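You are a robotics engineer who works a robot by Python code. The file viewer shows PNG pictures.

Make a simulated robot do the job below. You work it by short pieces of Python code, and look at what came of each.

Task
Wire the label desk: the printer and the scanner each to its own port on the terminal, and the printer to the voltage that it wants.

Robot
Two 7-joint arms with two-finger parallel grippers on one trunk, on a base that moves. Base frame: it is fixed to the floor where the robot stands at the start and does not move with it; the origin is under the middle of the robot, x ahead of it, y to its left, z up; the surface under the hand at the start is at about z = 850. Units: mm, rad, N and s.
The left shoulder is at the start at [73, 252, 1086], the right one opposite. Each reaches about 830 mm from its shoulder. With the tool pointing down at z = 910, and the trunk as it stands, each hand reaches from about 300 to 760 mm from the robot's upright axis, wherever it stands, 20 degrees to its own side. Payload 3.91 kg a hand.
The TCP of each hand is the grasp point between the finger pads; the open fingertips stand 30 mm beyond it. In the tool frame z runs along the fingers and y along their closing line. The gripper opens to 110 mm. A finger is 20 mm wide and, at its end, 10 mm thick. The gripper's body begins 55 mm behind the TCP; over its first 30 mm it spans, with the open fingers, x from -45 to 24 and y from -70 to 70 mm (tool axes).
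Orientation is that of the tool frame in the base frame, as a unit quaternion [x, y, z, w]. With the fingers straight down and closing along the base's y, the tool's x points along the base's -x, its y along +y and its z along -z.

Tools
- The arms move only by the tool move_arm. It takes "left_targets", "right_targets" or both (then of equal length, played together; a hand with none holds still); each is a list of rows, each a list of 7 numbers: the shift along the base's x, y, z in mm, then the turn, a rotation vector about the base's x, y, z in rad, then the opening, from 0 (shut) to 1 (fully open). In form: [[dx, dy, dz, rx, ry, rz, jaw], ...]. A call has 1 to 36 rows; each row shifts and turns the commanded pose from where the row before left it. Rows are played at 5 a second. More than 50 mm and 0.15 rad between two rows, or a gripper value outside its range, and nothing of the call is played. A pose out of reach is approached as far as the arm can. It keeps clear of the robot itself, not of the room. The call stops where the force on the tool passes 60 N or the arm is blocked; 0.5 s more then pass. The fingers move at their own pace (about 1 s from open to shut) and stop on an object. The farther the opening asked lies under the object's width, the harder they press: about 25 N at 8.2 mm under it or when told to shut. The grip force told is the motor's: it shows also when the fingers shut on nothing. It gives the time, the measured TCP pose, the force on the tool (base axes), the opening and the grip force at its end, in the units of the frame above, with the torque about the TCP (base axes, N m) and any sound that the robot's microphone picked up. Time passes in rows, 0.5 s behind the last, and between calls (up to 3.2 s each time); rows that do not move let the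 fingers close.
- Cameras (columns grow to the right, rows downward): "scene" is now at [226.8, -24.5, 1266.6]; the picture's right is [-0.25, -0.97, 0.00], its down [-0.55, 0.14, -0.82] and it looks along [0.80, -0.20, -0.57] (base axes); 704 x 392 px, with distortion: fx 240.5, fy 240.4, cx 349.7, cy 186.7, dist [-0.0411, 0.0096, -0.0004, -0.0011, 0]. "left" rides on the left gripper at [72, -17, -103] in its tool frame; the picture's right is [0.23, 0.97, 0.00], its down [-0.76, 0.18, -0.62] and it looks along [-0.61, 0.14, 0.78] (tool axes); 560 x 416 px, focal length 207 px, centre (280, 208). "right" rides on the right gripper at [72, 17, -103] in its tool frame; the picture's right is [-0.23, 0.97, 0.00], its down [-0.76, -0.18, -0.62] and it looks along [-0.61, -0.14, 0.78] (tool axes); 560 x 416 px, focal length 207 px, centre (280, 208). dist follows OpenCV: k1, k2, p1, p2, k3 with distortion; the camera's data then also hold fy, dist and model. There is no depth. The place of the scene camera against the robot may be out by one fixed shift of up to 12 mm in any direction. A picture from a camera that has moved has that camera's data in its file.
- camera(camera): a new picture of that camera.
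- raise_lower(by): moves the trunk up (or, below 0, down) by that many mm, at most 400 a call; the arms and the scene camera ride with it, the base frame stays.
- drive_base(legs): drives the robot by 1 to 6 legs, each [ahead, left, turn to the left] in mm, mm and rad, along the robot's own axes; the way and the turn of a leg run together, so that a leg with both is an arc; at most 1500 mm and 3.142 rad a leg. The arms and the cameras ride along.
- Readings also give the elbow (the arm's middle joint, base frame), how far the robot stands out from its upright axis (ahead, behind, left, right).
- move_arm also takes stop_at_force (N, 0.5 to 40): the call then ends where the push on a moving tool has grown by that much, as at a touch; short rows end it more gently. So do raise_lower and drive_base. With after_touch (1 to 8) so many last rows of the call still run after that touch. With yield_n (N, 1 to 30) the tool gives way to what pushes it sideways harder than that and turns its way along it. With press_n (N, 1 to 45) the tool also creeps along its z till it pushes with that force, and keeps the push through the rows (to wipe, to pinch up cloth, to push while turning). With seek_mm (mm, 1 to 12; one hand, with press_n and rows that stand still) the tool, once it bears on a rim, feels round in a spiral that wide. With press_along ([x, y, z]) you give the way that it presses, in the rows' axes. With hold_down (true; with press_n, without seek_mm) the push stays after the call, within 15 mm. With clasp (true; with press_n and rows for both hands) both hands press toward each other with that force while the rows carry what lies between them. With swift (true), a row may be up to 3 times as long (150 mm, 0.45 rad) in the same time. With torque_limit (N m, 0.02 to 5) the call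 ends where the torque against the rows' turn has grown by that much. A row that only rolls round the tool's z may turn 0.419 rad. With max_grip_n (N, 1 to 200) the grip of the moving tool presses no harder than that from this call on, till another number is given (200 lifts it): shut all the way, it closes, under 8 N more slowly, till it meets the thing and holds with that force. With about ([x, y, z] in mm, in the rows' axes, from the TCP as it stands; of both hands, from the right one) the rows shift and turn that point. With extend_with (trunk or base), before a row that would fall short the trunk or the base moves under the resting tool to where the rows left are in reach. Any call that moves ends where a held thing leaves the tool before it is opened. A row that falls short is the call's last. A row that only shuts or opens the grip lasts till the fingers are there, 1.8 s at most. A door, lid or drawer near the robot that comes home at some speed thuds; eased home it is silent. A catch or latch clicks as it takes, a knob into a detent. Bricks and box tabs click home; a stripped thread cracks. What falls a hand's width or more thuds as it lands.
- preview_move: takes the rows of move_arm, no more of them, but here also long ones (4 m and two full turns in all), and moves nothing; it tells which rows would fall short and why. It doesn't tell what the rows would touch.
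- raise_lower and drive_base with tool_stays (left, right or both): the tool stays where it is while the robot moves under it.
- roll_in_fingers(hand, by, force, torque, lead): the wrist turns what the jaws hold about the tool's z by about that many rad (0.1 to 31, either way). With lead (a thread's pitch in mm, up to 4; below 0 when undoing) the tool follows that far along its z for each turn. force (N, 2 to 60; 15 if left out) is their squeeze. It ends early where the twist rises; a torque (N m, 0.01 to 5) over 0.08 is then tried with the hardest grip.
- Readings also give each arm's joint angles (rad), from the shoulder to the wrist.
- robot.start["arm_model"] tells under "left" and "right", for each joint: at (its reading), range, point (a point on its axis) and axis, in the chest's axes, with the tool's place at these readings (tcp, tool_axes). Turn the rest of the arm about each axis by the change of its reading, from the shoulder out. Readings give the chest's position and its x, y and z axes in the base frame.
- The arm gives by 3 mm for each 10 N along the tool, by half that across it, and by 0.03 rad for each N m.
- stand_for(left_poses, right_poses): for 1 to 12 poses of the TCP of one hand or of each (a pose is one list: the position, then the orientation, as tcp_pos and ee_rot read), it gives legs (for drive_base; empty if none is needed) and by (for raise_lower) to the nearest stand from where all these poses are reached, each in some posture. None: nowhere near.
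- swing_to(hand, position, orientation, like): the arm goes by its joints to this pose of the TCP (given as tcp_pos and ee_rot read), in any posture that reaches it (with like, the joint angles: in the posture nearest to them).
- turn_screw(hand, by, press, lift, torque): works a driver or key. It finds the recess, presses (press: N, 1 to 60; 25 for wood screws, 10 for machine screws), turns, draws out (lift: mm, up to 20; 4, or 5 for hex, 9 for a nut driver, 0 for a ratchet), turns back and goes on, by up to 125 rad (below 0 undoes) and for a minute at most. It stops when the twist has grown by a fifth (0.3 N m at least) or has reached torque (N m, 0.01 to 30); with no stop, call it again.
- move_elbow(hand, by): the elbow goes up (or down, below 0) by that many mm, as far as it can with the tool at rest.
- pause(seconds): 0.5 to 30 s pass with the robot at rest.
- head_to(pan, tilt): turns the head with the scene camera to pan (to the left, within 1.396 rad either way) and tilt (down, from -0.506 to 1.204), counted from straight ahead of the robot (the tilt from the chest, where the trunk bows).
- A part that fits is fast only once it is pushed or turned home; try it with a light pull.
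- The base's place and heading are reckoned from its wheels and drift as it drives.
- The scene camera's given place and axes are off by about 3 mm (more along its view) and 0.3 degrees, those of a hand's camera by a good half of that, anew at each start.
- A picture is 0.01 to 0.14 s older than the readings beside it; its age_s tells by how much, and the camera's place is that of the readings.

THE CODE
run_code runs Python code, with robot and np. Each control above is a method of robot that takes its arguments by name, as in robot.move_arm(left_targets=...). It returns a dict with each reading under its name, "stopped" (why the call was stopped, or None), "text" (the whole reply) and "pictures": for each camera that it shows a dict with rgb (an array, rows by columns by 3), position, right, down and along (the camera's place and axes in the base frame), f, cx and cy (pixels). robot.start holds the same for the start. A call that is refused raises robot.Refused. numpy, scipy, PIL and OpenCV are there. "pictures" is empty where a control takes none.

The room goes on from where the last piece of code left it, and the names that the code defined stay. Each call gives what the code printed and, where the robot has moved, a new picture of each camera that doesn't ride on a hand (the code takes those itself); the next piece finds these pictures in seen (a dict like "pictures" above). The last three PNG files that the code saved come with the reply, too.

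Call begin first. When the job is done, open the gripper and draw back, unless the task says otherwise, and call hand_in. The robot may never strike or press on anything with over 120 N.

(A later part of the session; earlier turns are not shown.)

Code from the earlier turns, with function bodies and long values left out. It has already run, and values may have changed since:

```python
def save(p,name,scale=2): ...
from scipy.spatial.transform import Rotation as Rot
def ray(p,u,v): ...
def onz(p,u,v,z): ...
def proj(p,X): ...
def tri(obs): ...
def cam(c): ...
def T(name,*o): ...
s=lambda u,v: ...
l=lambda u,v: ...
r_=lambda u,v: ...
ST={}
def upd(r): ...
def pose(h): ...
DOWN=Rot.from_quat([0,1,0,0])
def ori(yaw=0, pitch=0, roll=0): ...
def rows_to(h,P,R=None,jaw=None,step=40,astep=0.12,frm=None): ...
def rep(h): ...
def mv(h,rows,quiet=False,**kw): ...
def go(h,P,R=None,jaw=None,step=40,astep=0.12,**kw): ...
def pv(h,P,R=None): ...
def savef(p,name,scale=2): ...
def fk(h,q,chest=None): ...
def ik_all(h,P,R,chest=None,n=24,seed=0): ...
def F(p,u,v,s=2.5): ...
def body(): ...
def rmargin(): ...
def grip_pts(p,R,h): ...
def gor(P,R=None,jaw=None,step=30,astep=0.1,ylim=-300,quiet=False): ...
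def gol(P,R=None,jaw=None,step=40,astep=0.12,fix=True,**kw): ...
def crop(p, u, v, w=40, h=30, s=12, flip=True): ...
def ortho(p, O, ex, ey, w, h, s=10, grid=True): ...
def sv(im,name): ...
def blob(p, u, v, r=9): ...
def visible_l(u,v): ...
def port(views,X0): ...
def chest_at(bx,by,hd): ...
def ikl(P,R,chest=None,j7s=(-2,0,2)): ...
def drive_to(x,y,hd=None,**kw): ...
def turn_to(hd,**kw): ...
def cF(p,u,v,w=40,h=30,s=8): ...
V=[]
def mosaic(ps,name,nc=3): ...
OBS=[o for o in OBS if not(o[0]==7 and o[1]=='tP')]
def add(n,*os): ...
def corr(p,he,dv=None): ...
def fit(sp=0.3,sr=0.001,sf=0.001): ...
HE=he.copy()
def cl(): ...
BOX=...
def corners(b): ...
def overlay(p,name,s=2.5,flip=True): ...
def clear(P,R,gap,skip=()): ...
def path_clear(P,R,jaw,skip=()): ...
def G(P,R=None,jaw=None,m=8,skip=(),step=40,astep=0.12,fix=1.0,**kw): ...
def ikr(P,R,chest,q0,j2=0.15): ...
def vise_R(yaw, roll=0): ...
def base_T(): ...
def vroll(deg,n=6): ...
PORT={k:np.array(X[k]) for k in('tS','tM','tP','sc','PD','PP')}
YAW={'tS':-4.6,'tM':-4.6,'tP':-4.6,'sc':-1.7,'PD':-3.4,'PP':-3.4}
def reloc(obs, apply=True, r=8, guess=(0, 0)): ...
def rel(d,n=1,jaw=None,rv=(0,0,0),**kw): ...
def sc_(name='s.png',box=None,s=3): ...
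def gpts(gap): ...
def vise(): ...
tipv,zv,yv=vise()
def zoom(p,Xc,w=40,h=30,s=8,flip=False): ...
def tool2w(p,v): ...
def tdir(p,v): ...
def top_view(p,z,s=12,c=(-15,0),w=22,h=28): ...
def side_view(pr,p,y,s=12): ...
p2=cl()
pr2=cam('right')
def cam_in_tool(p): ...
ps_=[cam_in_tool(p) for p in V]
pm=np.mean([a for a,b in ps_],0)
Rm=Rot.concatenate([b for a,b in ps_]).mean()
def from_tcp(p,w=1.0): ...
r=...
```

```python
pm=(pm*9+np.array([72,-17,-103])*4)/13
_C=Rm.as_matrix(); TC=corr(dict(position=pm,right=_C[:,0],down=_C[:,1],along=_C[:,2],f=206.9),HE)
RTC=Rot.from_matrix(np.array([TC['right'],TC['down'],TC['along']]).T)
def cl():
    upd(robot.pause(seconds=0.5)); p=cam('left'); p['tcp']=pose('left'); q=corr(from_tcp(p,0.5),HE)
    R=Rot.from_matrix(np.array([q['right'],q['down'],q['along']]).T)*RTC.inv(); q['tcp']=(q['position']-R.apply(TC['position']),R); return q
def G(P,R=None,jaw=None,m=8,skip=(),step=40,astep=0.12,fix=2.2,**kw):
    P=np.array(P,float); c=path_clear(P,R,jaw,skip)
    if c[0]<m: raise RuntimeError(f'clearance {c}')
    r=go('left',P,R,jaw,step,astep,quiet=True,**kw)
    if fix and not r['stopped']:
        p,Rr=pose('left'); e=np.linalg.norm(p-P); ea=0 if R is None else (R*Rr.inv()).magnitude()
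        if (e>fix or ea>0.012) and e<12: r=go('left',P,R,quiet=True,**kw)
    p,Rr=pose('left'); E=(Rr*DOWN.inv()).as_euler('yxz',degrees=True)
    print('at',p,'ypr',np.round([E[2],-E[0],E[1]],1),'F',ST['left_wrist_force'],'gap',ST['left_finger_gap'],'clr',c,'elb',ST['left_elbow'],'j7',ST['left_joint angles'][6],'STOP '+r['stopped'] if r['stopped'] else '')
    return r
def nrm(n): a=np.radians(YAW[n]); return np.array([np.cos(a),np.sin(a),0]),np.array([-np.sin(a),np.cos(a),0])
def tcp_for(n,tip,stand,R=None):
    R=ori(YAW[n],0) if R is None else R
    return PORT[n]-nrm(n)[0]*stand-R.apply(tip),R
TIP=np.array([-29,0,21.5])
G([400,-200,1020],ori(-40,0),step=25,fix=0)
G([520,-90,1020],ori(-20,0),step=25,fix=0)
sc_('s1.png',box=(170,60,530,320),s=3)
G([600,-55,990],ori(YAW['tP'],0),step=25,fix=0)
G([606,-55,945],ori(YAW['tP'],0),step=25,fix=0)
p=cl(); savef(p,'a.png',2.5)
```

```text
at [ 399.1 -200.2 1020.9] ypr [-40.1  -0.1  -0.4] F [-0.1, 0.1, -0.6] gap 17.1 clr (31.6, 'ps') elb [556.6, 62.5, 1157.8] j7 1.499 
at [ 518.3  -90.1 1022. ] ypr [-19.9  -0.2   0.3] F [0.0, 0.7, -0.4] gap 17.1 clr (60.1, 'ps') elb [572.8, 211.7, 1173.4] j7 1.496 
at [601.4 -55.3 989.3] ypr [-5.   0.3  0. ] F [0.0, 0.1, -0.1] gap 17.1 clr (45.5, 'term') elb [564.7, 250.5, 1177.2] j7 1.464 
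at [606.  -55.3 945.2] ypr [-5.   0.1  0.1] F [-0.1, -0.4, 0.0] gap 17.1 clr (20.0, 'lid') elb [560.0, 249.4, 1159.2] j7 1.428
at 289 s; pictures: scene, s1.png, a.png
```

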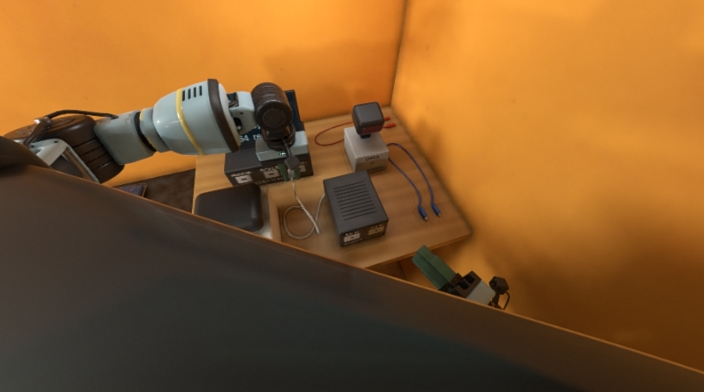

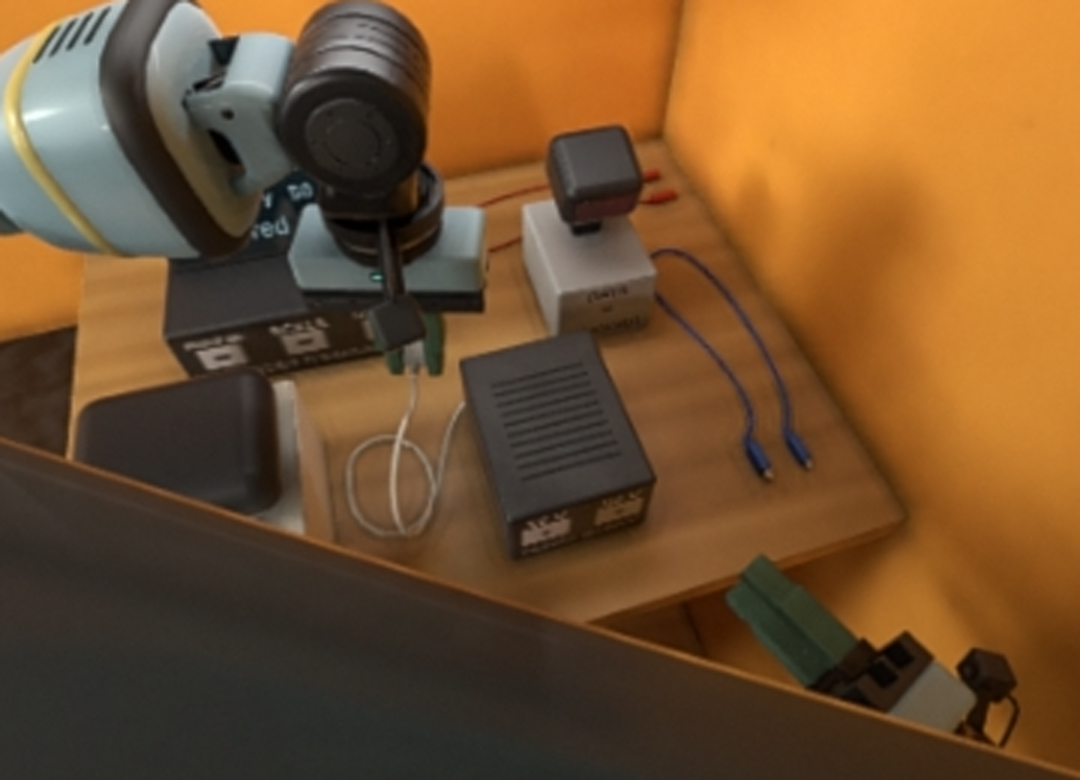

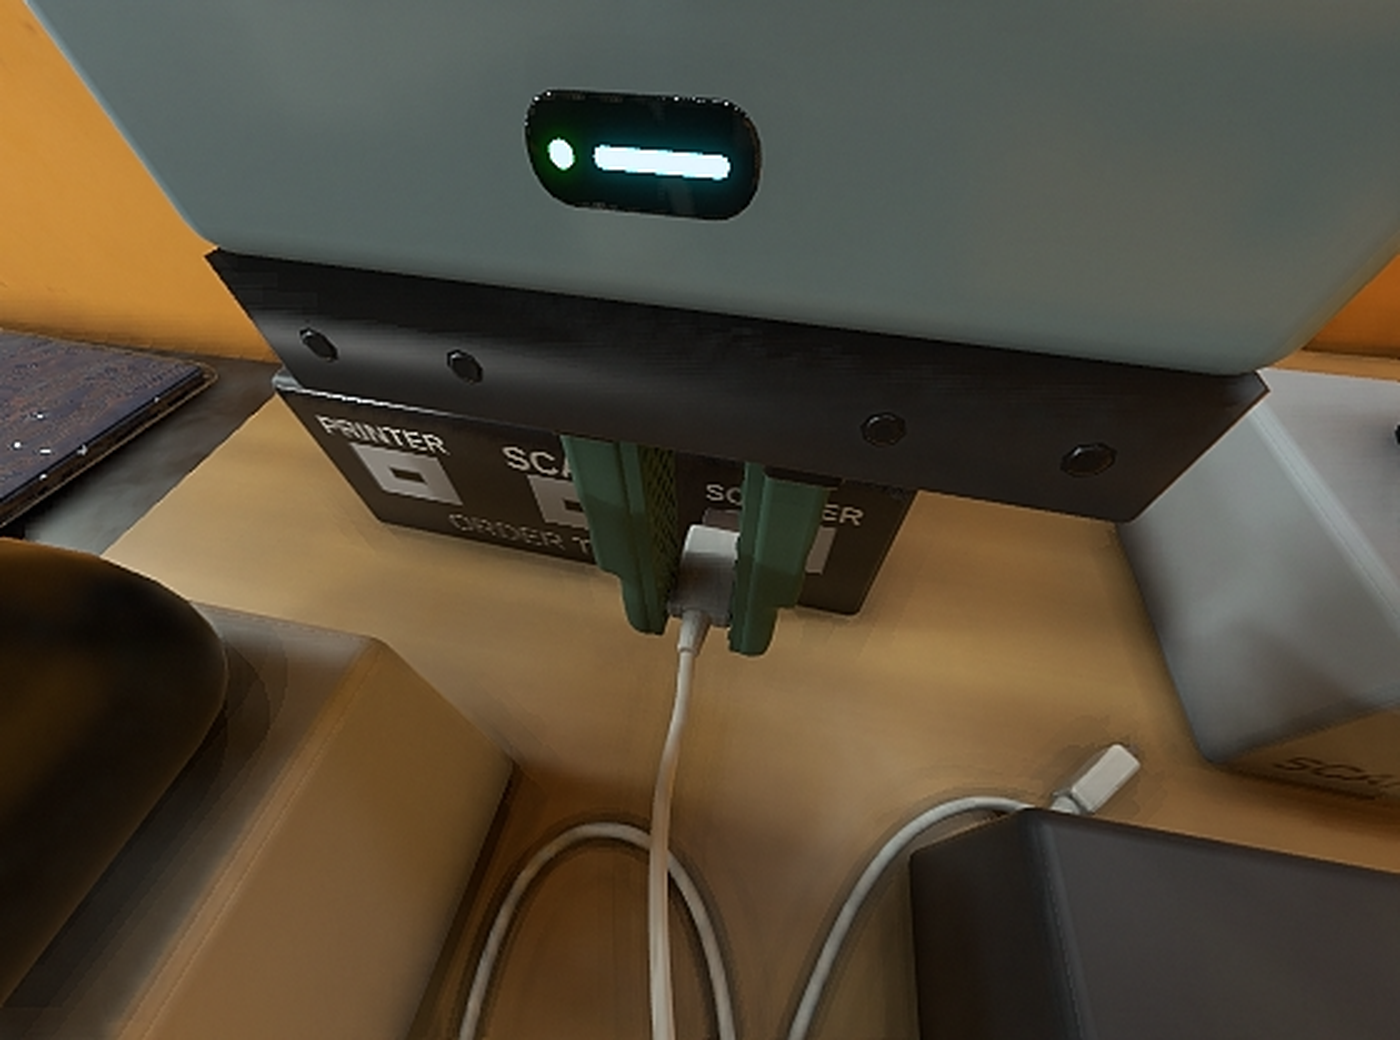

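```python
P,R=tcp_for('tP',TIP,12); print(P,clear(P,R,17))
G([P[0]-5,10,935],R,step=20,fix=0,stop_at_force=5)
G(P+[0,0,10],R,step=20,fix=0,stop_at_force=5)
G(P,R,step=10,stop_at_force=5)
def face_view(p,n,s=14,w=28,h=22):
    nx,ny=nrm(n); return ortho(p,PORT[n],-ny,[0,0,-1],w,h,s)
p=cl(); sv(np.hstack([top_view(p,19.2,s=11),face_view(p,'tP')]),'a.png'); savef(p,'b.png',2.5)
print('port in tool',p['tcp'][1].inv().apply(PORT['tP']-p['tcp'][0]))
```

```text
[619.25  77.25 916.9 ] [(13.9, 'lid'), (22.1, 'printer'), (31.0, 'term')]
at [616.3   8.9 932.7] ypr [-4.9 -0.   0.1] F [-0.5, -0.6, 1.1] gap 17.1 clr (19.4, 'lid') elb [547.9, 302.7, 1170.8] j7 1.339 
at [616.4  78.9 929.4] ypr [-4.9  0.  -0.3] F [-0.6, 0.2, 0.4] gap 17.1 clr (20.5, 'lid') elb [516.7, 359.7, 1197.2] j7 1.234 
at [620.8  77.  916.7] ypr [-4.9  0.1  0.1] F [0.0, -0.9, -0.2] gap 17.1 clr (13.9, 'lid') elb [519.1, 359.2, 1190.5] j7 1.23 
port in tool [-38.56   0.85  20.79]
at 297 s; pictures: scene, a.png, b.png
```

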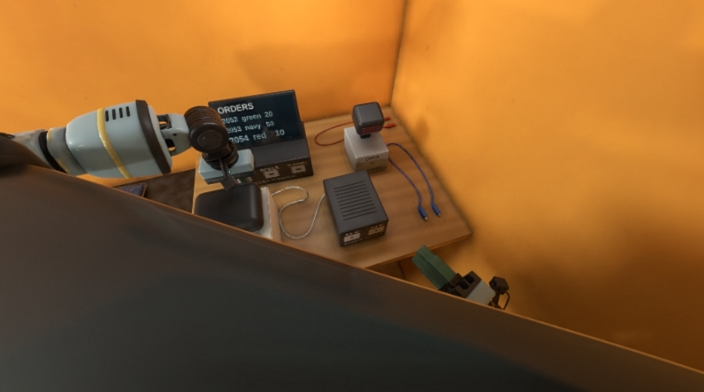

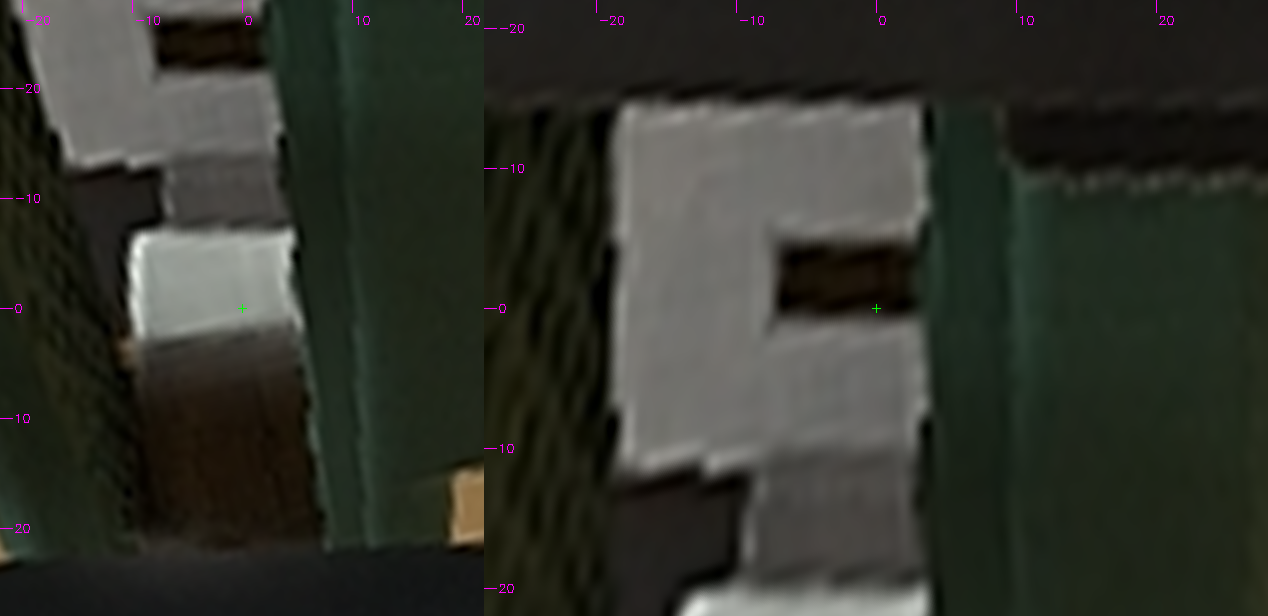

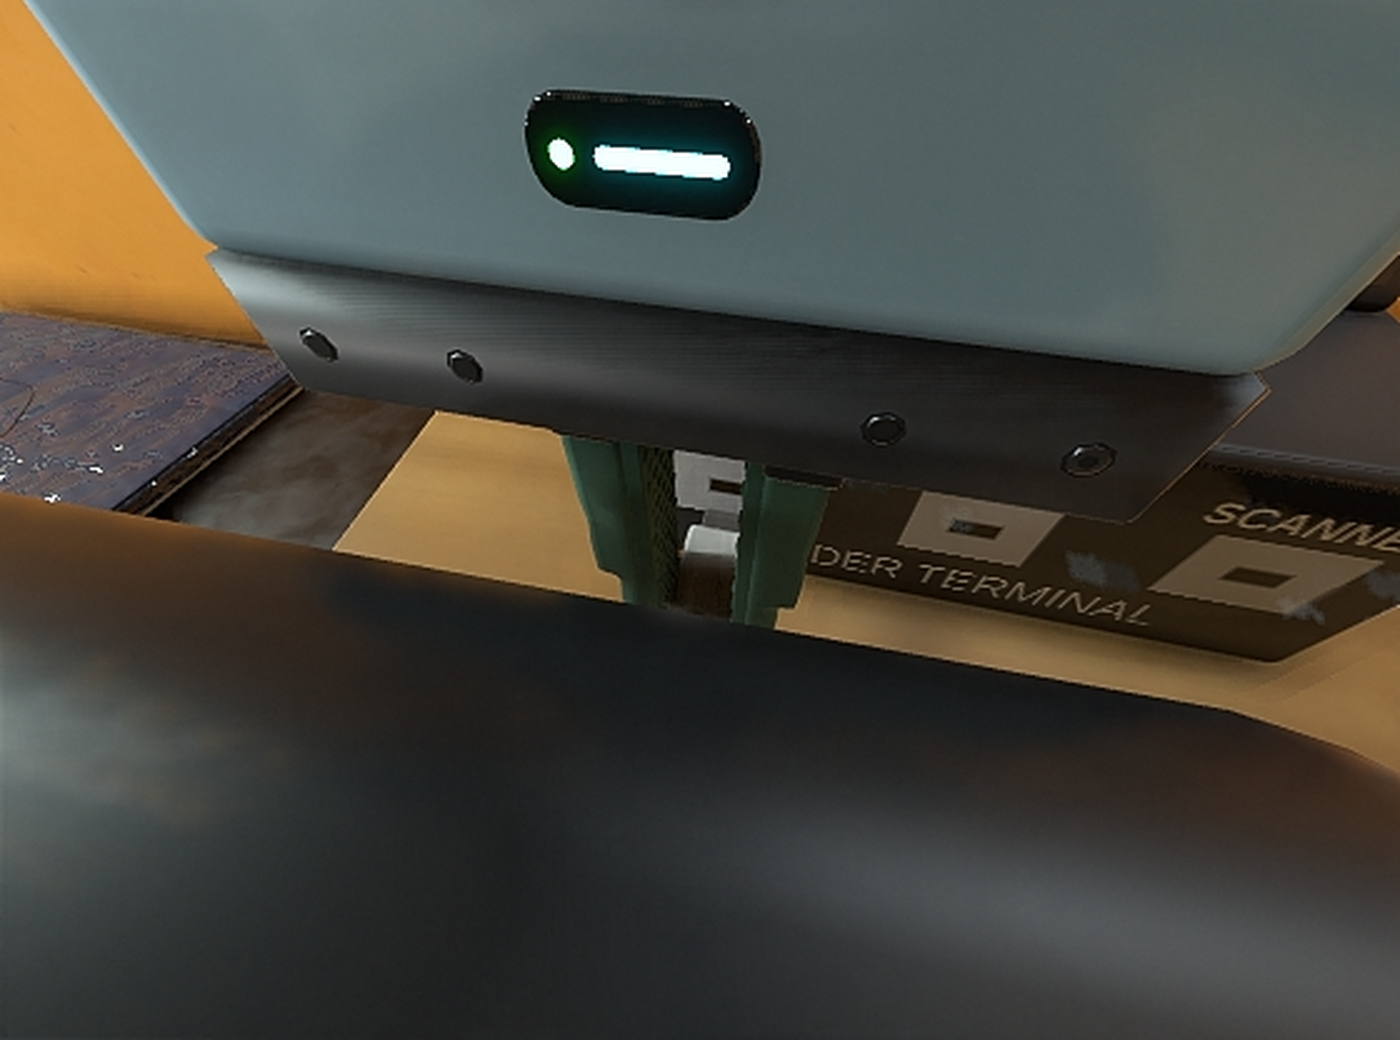

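```python
nx,ny=nrm('tP')
def depth(n,tip):
    P,R=pose('left'); d=P+R.apply(tip)-PORT[n]; nx,ny=nrm(n); return np.round([d@nx,d@ny,d[2]],1)
TIP=np.array([-29,1.0,21.5])
rel(nx*5+[0,0,1.0],2,stop_at_force=3); p0=cl(); print(depth('tP',TIP))
r=rel(nx*11,11,stop_at_force=3); print(r['text'][:300]); print(depth('tP',TIP))
p=cl(); sv(np.hstack([top_view(p0,19.2,s=14,c=(-25,0),h=18),top_view(p,19.2,s=14,c=(-25,0),h=18)]),'a.png')
```

```text
left p [625.1  76.2 917.5] z [0.0, 0.002, -1.0] y [0.088, 0.996, 0.002] F [-0.2, 0.2, -0.4] T [-0.01, -0.01, 0.01] gap 17.1 gf 25.2 stop None
[-6.   0.5  0.6]
left p [632.2  75.1 916.1] z [-0.004, 0.006, -1.0] y [0.088, 0.996, 0.006] F [0.7, 1.0, -0.7] T [0.0, 0.0, 0.02] gap 17.1 gf 25.1 stop stopped in row 10 (left hand): the force on the tool changed by as much as was asked; the commanded pose now lies on the row's line, as far along as the tool got
t: 300.8
left_tcp_pos: [632.2, 75.1, 916.1]
left_ee_rot: [0.044, 0.999, 0.003, -0.002]
left_wrist_force: [0.7, 1.0, -0.7]
left_wrist_torque: [0.0, 0.0, 0.02]
left_finger_gap: 17.1
left_gripper_force: 25.1
left_joint angles: [1.054, 1.264, -1.271, 1.908, 1.283, -1.335, 1.194]
left_elbow: [522.6, 351.
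[ 1.   0.1 -0.9]
at 301 s; pictures: scene, a.png
```

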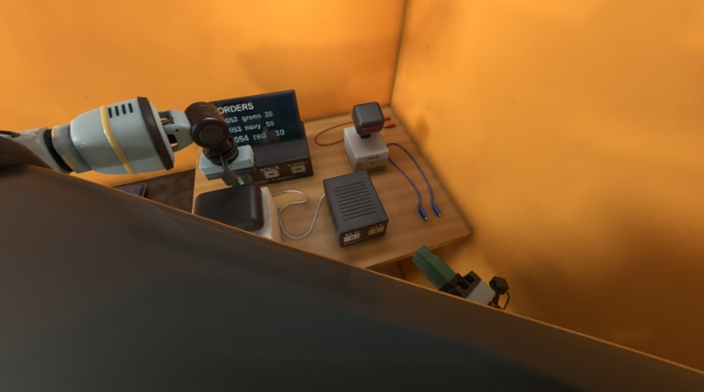

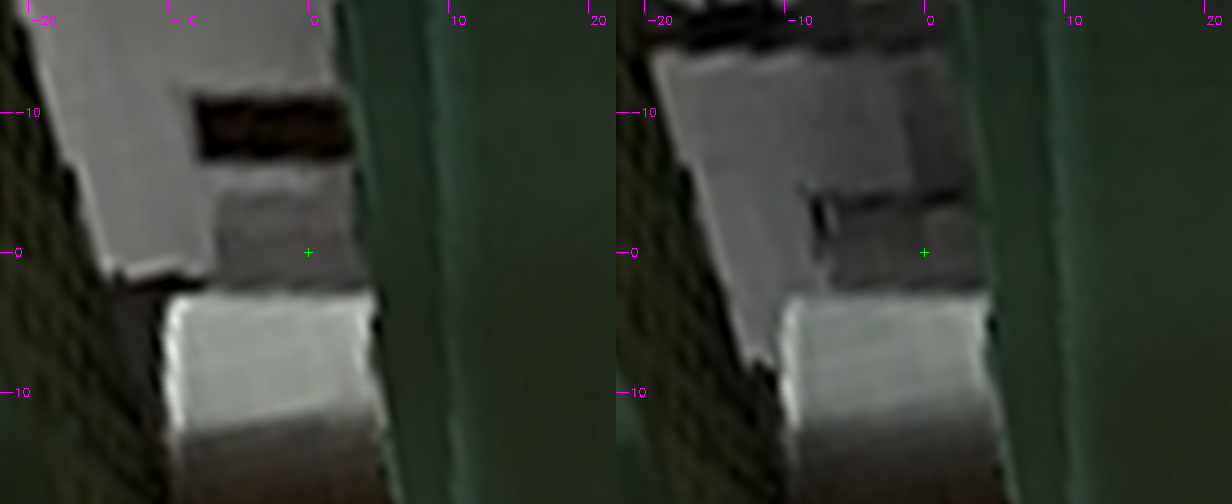

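```python
r=rel(nx*9,12,stop_at_force=10); print(r['text']); print(depth('tP',TIP))
p1=cl(); sv(np.hstack([top_view(p,19.2,s=14,c=(-25,0),h=18),top_view(p1,19.2,s=14,c=(-25,0),h=18)]),'a.png')
print('tM,tS offsets',[np.round(np.array(blob(p1,*proj(p1,PORT[n]),8)[1:])-proj(p1,PORT[n]),1) for n in('tM','tS')])
```

```text
left p [636.1  76.3 915.6] z [-0.01, 0.006, -1.0] y [0.088, 0.996, 0.006] F [-2.8, 0.7, -0.3] T [0.03, 0.06, -0.01] gap 17.1 gf 25.0 stop stopped in row 12 (left hand): the force on the tool changed by as much as was asked; the commanded pose now lies on the row's line, as far along as the tool got
t: 304.2
left_tcp_pos: [636.1, 76.3, 915.6]
left_ee_rot: [0.044, 0.999, 0.003, -0.005]
left_wrist_force: [-2.8, 0.7, -0.3]
left_wrist_torque: [0.03, 0.06, -0.01]
left_finger_gap: 17.1
left_gripper_force: 25.0
left_joint angles: [1.056, 1.257, -1.265, 1.89, 1.293, -1.344, 1.18]
left_elbow: [522.7, 348.3, 1186.8]
right_tcp_pos: [279.1, -262.9, 959.9]
right_ee_rot: [-0.58, 0.401, -0.405, 0.583]
right_wrist_force: [0.2, -0.3, -0.4]
right_wrist_torque: [0.02, -0.02, -0.01]
right_finger_gap: 32.8
right_gripper_force: 0.0
right_joint angles: [-0.387, -0.091, 0.002, 2.203, -1.702, 1.047, 0.119]
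right_elbow: [-137.3, -137.7, 957.9]
left joints allow a turn about the tool's z of: [4.189, -1.745]
trunk travel left (down, up): [-511.0, 3.0]
robot x, y, heading: [97.8, -34.8, -0.633]
stands out: [422.0, 280.0, 630.0, 312.0]
chest position: [87.0, -26.0, 1260.0]
chest axes: [[0.7998, -0.5853, -0.1332], [0.5906, 0.807, 0.0002], [0.1074, -0.0788, 0.9911]]
head pan, tilt: [0.302, 0.948]
stops so far: 2
stopped in row 12 (left hand): the force on the tool changed by as much as was asked; the commanded pose now lies on the row's line, as far along as the tool got
[ 4.6  1.6 -1.6]
tM,tS offsets [array([0.4, 1. ]), array([1.1, 1.4])]
at 305 s; pictures: scene, a.png
```

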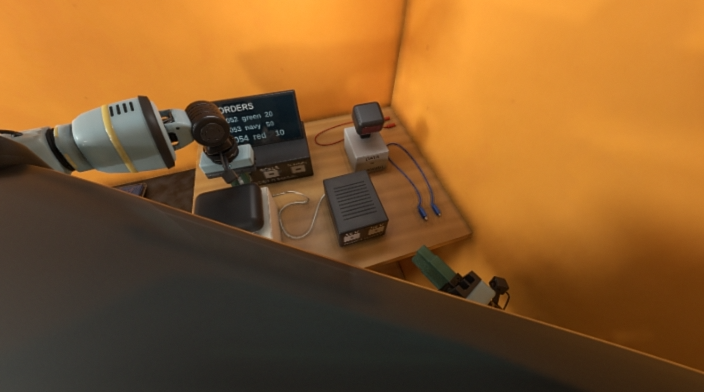

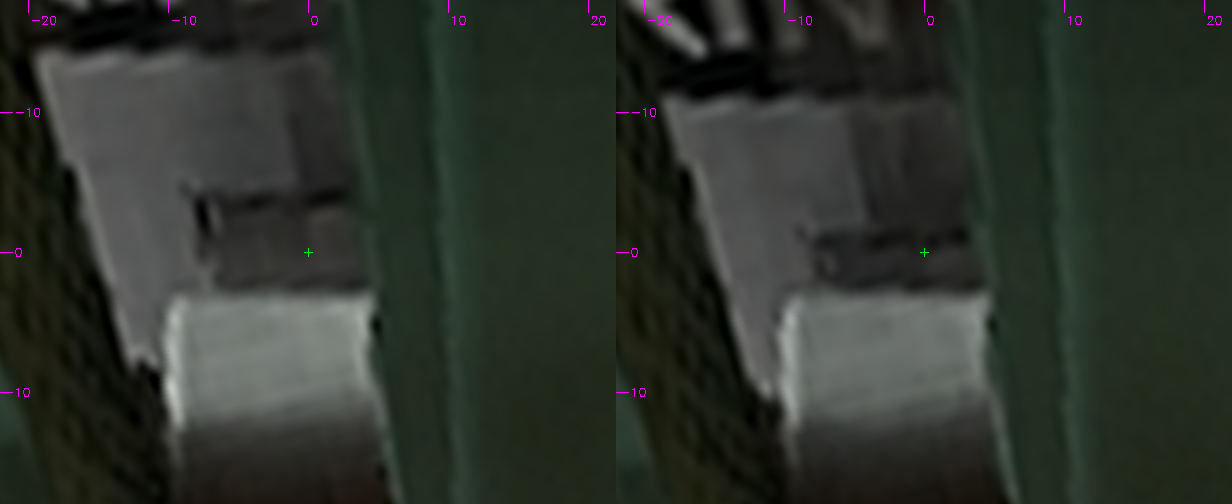

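```python
def tail(r): print('   |',[l for l in r['text'].split('\n') if not any(l.startswith(k) for k in('t:','left','right','trunk','robot','stands','chest','head'))])
r=rel(nx*8,16,stop_at_force=18); tail(r); print(depth('tP',TIP))
p2=cl(); sv(np.hstack([top_view(p1,19.2,s=14,c=(-25,0),h=18),top_view(p2,19.2,s=14,c=(-25,0),h=18)]),'a.png')
print('tM,tS offsets',[np.round(np.array(blob(p2,*proj(p2,PORT[n]),8)[1:])-proj(p2,PORT[n]),1) for n in('tM','tS')]); rep('left')
```

```text
left p [641.1  76.6 916.9] z [-0.012, 0.007, -1.0] y [0.088, 0.996, 0.005] F [-9.3, 1.8, 0.6] T [0.05, 0.19, 0.05] gap 17.1 gf 24.7 stop None
   >> heard: snap
   | ['heard: snap', 'stops so far: 2']
[ 9.6  2.3 -0.3]
tM,tS offsets [array([0.3, 2.1]), array([1.6, 3. ])]
left p [641.1  76.6 916.9] z [-0.012, 0.005, -1.0] y [0.086, 0.996, 0.003] F [-9.7, 2.3, 1.6] T [0.03, 0.17, 0.07] gap 17.1 gf 24.9 stop None
at 309 s; pictures: scene, a.png
```

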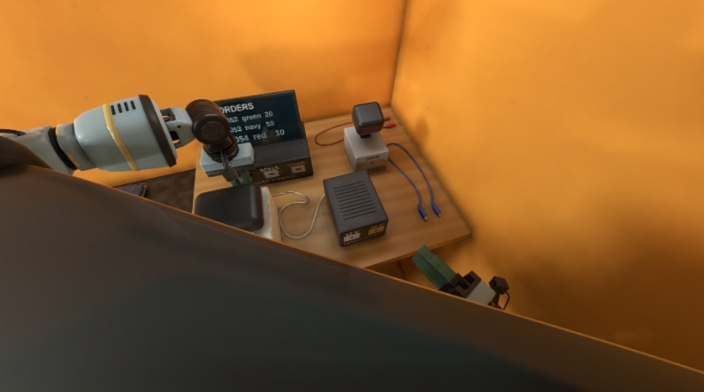

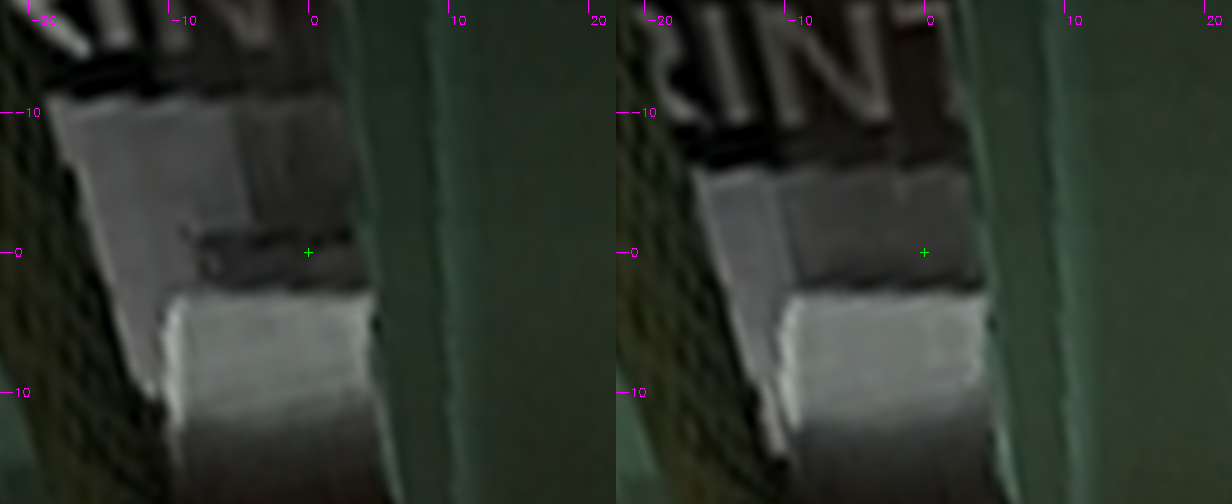

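```python
rel(-nx*1.8,2); r=rel(-nx*2,5,stop_at_force=3); tail(r); print(depth('tP',TIP))
p3=cl()
rel([0,0,0],2,jaw=0.27)
rel([0,0,30],3,stop_at_force=4)
p4=cl()
G(pose('left')[0]+[-5,0,50],None,fix=0)
p5=cl()
sv(np.hstack([top_view(p3,19.2,s=12,c=(-25,0),h=25),ortho(p4,PORT['tP']+[-15,0,4],-ny,-nx,22,25,12)]),'a.png'); savef(p5,'b.png',2.5)
```

```text
left p [641.   76.7 916.8] z [-0.008, 0.006, -1.0] y [0.086, 0.996, 0.006] F [-5.1, 0.3, -0.8] T [0.02, 0.08, -0.01] gap 17.1 gf 24.2 stop None
left p [641.   76.6 916.7] z [-0.004, 0.004, -1.0] y [0.088, 0.996, 0.004] F [0.2, -0.4, -0.6] T [-0.01, 0.01, 0.04] gap 17.1 gf 24.6 stop stopped in row 5 (left hand): the force on the tool changed by as much as was asked; the commanded pose now lies on the row's line, as far along as the tool got
   | ['stops so far: 2', "stopped in row 5 (left hand): the force on the tool changed by as much as was asked; the commanded pose now lies on the row's line, as far along as the tool got"]
[ 9.6  2.3 -0.3]
left p [641.8  75.3 915.4] z [-0.008, 0.004, -1.0] y [0.086, 0.996, 0.004] F [-0.3, 0.0, -0.3] T [0.02, -0.01, 0.02] gap 30.1 gf 0.1 stop None
left p [641.2  76.2 946.2] z [-0.008, 0.004, -1.0] y [0.086, 0.996, 0.004] F [-0.2, -0.1, 0.2] T [-0.01, 0.02, 0.01] gap 30.1 gf 0.1 stop None
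at [636.5  75.1 997. ] ypr [-5.  -0.1  0.1] F [-1.0, 0.2, -0.6] gap 30.1 clr (9.8, 'term') elb [523.7, 360.0, 1211.9] j7 1.192
at 316 s; pictures: scene, a.png, b.png
```

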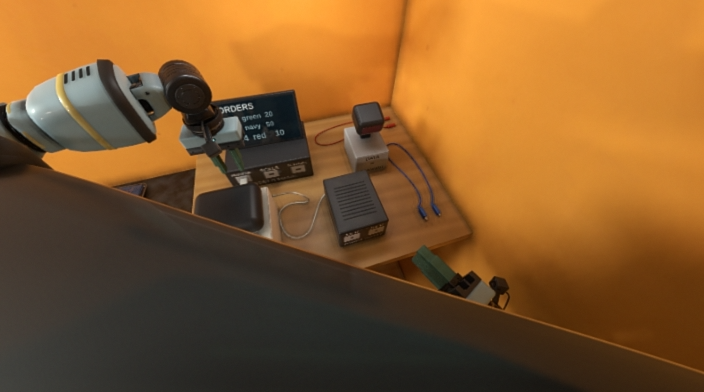

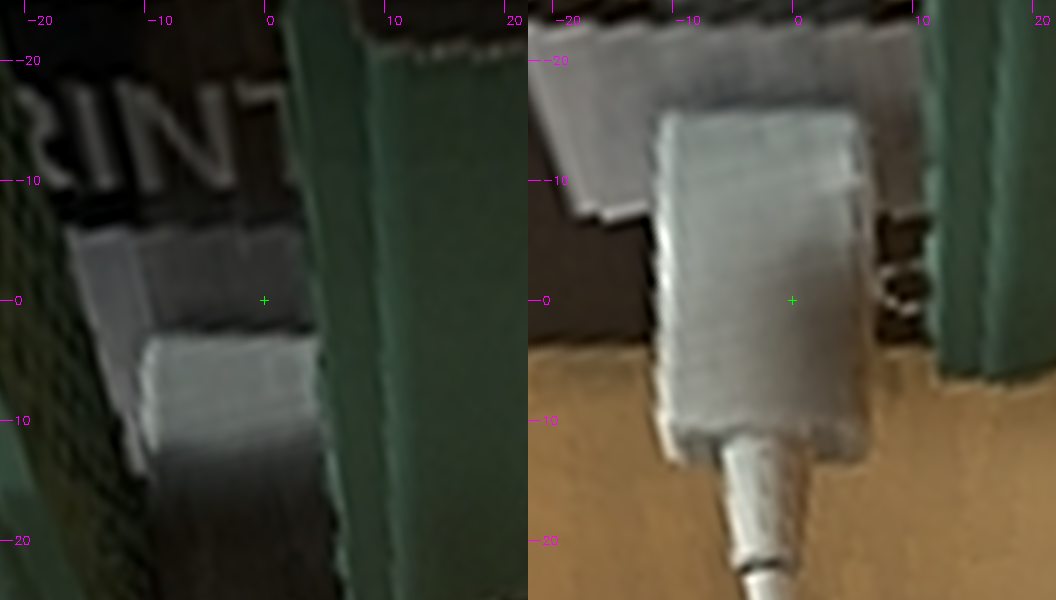

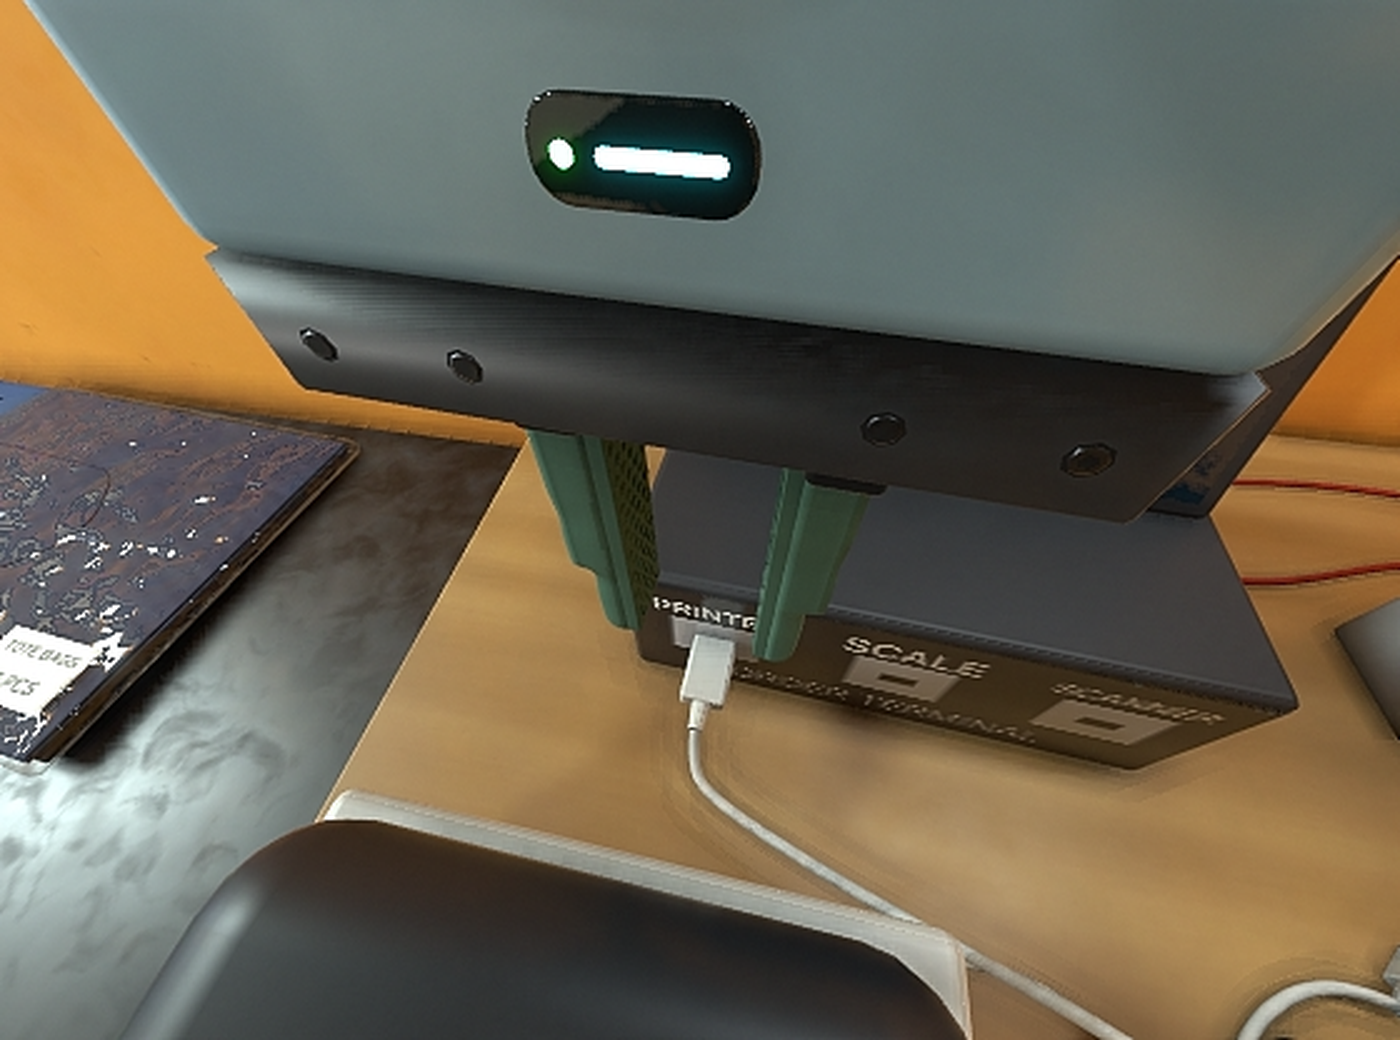

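```python
G([600,-40,1060],ori(-60,0),jaw=0.6,fix=0); pa=cl()
G([590,-110,1000],ori(-70,0),fix=0); pb=cl()
savef(pa,'a.png',2.5); savef(pb,'b.png',2.5)
```

```text
at [ 600.9  -41.8 1060.8] ypr [-60.3  -0.2   0.1] F [0.0, 0.1, -0.8] gap 65.8 clr (30.7, 'lid') elb [568.5, 262.4, 1197.5] j7 0.513 
at [ 587.8 -110.1  998.7] ypr [-70.   -0.3  -0. ] F [0.2, -0.4, -0.4] gap 65.8 clr (35.7, 'term') elb [575.7, 199.4, 1166.1] j7 0.4
at 320 s; pictures: scene, a.png, b.png
```

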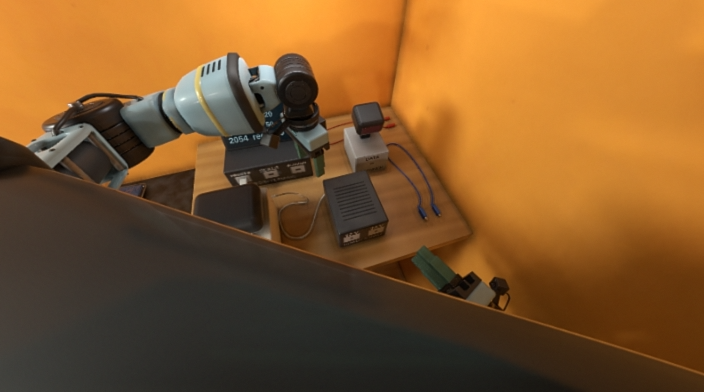

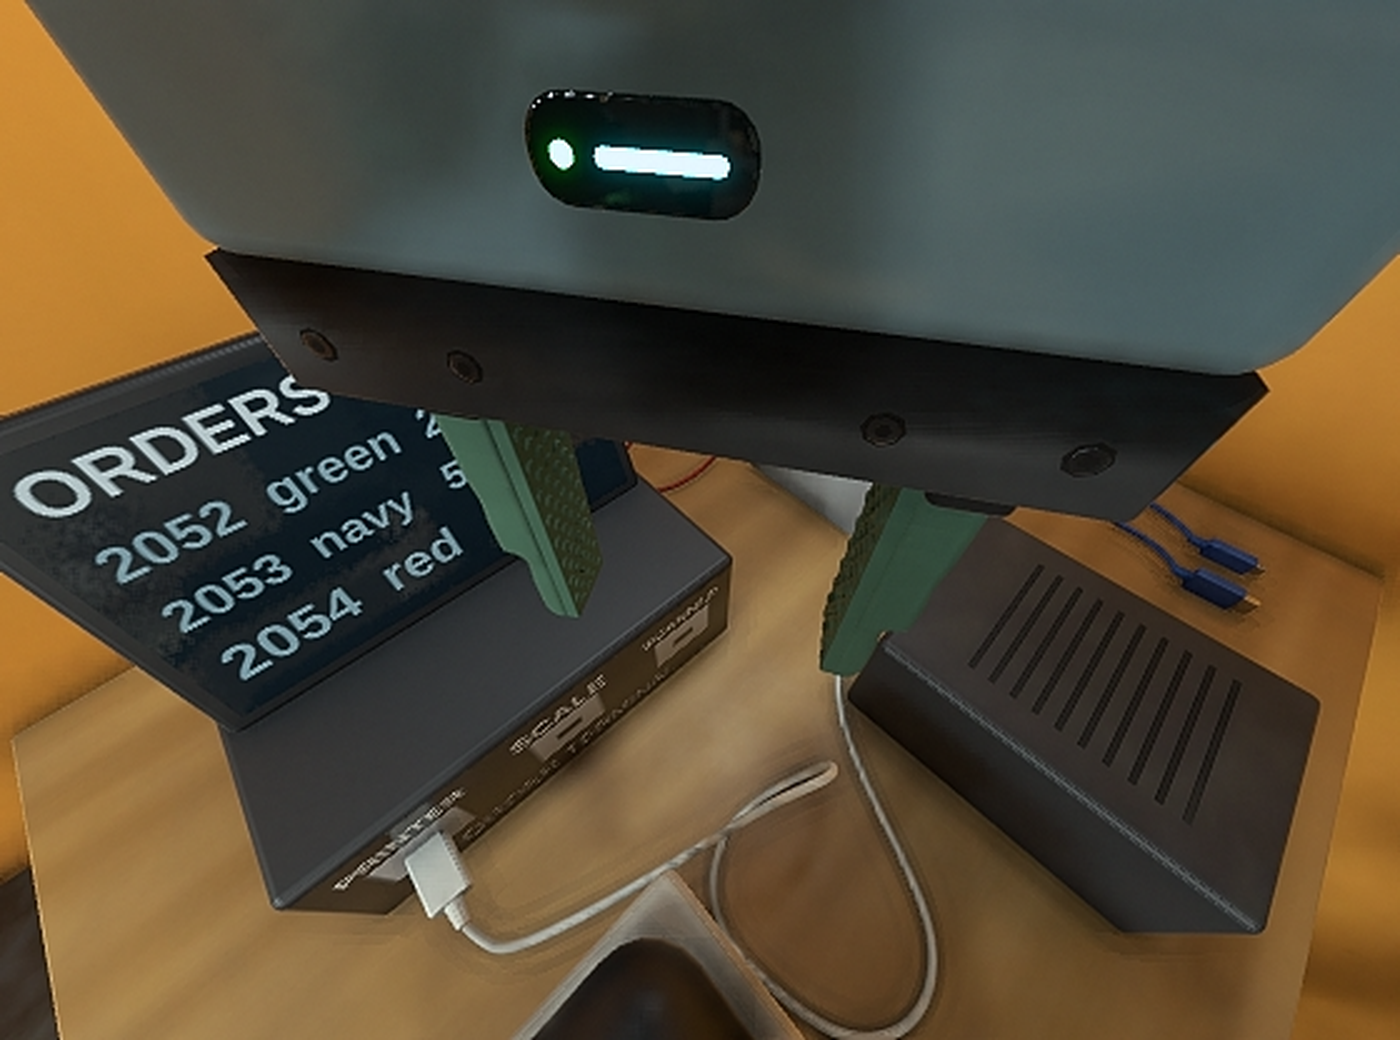

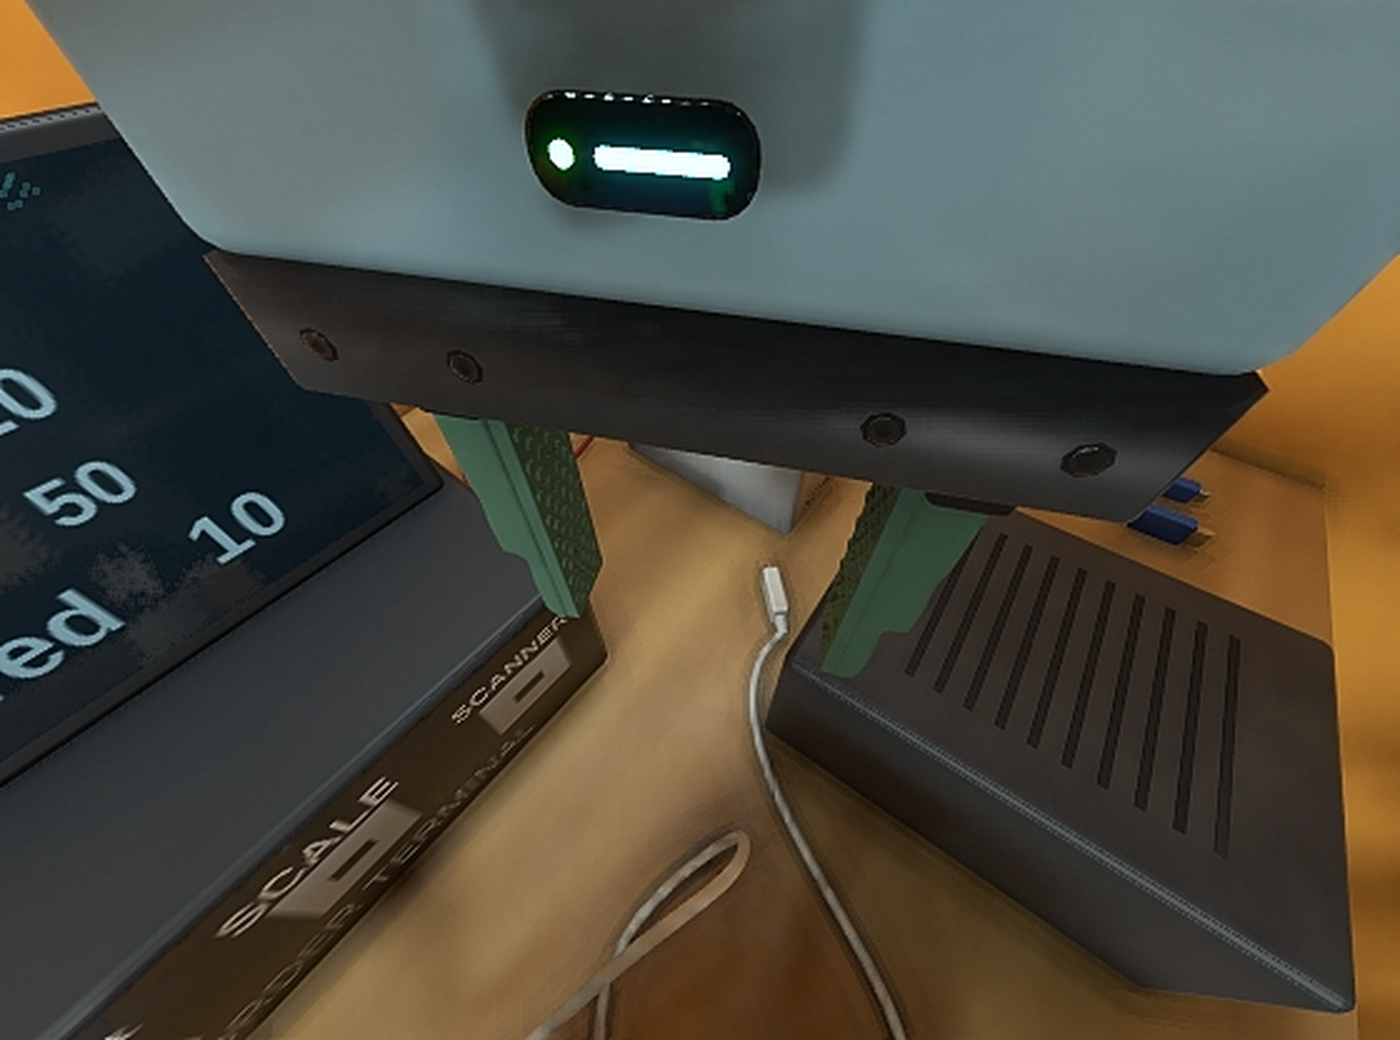

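```python
vroll(90)
a=onz(*F(pb,768,568),863); b=onz(*F(pb,779,612),863); print(a,b)
yw=np.degrees(np.arctan2(*(a-b)[1::-1])); c=(a+b)/2; print(yw,c)
def uv_(yw): a=np.radians(yw); return np.array([np.cos(a),np.sin(a),0]),np.array([-np.sin(a),np.cos(a),0])
ax,lf=uv_(yw)
G([*(c-ax*8)[:2],985],ori(yw,0),jaw=0.25,fix=0)
G([*(c-ax*8)[:2],920],ori(yw,0),m=5,step=20)
p=cl()
def desk_view(p,c,yw,z,s=12,w=25,h=35):
    ax,lf=uv_(yw); return ortho(p,[c[0],c[1],z],-lf,-ax,w,h,s)
sv(desk_view(p,c,yw,863.5),'a.png')
```

```text
right p [ 279.6 -262.   960.3] z [0.937, 0.349, 0.003] y [-0.349, 0.937, 0.001] F [0.2, -0.1, 0.4] T [-0.02, 0.01, 0.01] gap 32.8 gf 0.1 stop None
    [-143.8, -143.3, 953.3] [-0.387, -0.058, -0.017, 2.206, -1.695, 1.011, 1.7] 120
[ 603.86 -198.41  863.  ] [ 586.16 -177.88  863.  ]
-49.23820549234598 [ 595.01 -188.15  863.  ]
at [ 593.1 -179.8  983.9] ypr [-49.2  -0.1  -0.2] F [0.5, -0.2, 0.6] gap 27.9 clr (25.0, 'ps') elb [568.7, 128.6, 1153.3] j7 0.723 
Traceback (most recent call last):
  File "code77", line 8, in <module>
    G([*(c-ax*8)[:2],920],ori(yw,0),m=5,step=20)
    ~^^^^^^^^^^^^^^^^^^^^^^^^^^^^^^^^^^^^^^^^^^^
  File "code70", line 10, in G
    if c[0]<m: raise RuntimeError(f'clearance {c}')
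               ^^^^^^^^^^^^^^^^^^^^^^^^^^^^^^^^^^^^
RuntimeError: clearance (-1.0, 'ps')
at 323 s; pictures: scene
```

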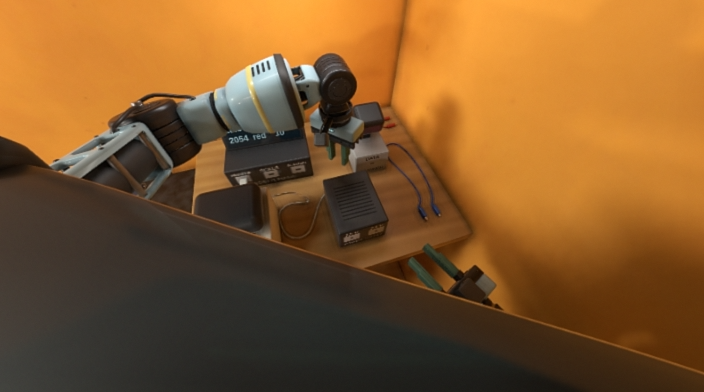

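```python
g=c-ax*8
for y_ in(-49,-60,-70):
    for gap in(18,22):
        for dl in (0,2):
            print(y_,gap,dl,clear([g[0]+dl*lf[0],g[1]+dl*lf[1],884],ori(y_,0),gap,skip=('desk',)),clear([g[0]+dl*lf[0],g[1]+dl*lf[1],905],ori(y_,0),gap,skip=('desk',))[0])
p=cl(); sv(np.hstack([desk_view(p,c,yw,863.5,s=8,w=45,h=45),desk_view(p,c,yw,929,s=8,w=45,h=45)]),'a.png'); overlay(p,'b.png')
```

```text
-49 18 0 [(-1.0, 'ps'), (11.2, 'head'), (11.4, 'scn')] (1.2, 'ps')
-49 18 2 [(-1.0, 'ps'), (11.1, 'scn'), (12.5, 'head')] (2.7, 'ps')
-49 22 0 [(-2.4, 'ps'), (11.2, 'head'), (11.4, 'scn')] (-0.3, 'ps')
-49 22 2 [(-1.0, 'ps'), (11.1, 'scn'), (12.5, 'head')] (1.2, 'ps')
-60 18 0 [(-3.0, 'ps'), (4.9, 'head'), (11.1, 'scn')] (-0.4, 'ps')
-60 18 2 [(-1.5, 'ps'), (4.9, 'head'), (11.1, 'scn')] (1.0, 'ps')
-60 22 0 [(-4.7, 'ps'), (4.9, 'head'), (11.1, 'scn')] (-2.1, 'ps')
-60 22 2 [(-3.2, 'ps'), (4.9, 'head'), (11.1, 'scn')] (-0.7, 'ps')
-70 18 0 [(-3.8, 'ps'), (8.3, 'head'), (12.6, 'scn')] (-1.0, 'ps')
-70 18 2 [(-2.3, 'ps'), (9.7, 'head'), (13.6, 'scn')] (0.4, 'ps')
-70 22 0 [(-5.7, 'ps'), (8.3, 'head'), (12.6, 'scn')] (-2.9, 'ps')
-70 22 2 [(-4.2, 'ps'), (9.7, 'head'), (13.6, 'scn')] (-1.4, 'ps')
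Traceback (most recent call last):
  File "code78", line 7, in <module>
    p=cl(); sv(np.hstack([desk_view(p,c,yw,863.5,s=8,w=45,h=45),desk_view(p,c,yw,929,s=8,w=45,h=45)]),'a.png'); overlay(p,'b.png')
                          ^^^^^^^^^
NameError: name 'desk_view' is not defined
at 324 s; pictures: scene
```

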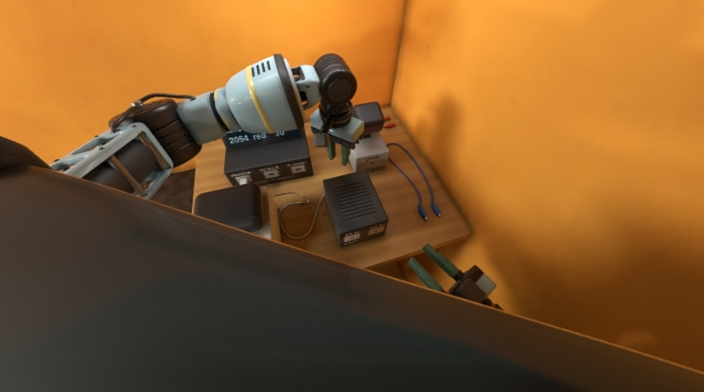

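```python
def desk_view(p,c,yw,z,s=12,w=25,h=35):
    ax,lf=uv_(yw); return ortho(p,[c[0],c[1],z],-lf,-ax,w,h,s)
p=cl(); pr=cam('right')
sv(np.hstack([ortho(p,tool2w(p,[10,0,-5]),tdir(p,[0,-1,0]),tdir(p,[0,0,1]),45,45,8),desk_view(p,c,yw,863.5,s=8,w=45,h=45)]),'a.png')
o,yb,d,w,_,_=BOX['ps']; print(corners(BOX['ps'])[[5,7]])
sv(ortho(p,[565,-180,929],[0,-1,0],[-1,0,0],70,30,8),'b.png')
```

```text
[[ 559.59 -248.51  930.  ]
 [ 563.93 -129.59  930.  ]]
at 324 s; pictures: scene, a.png, b.png
```

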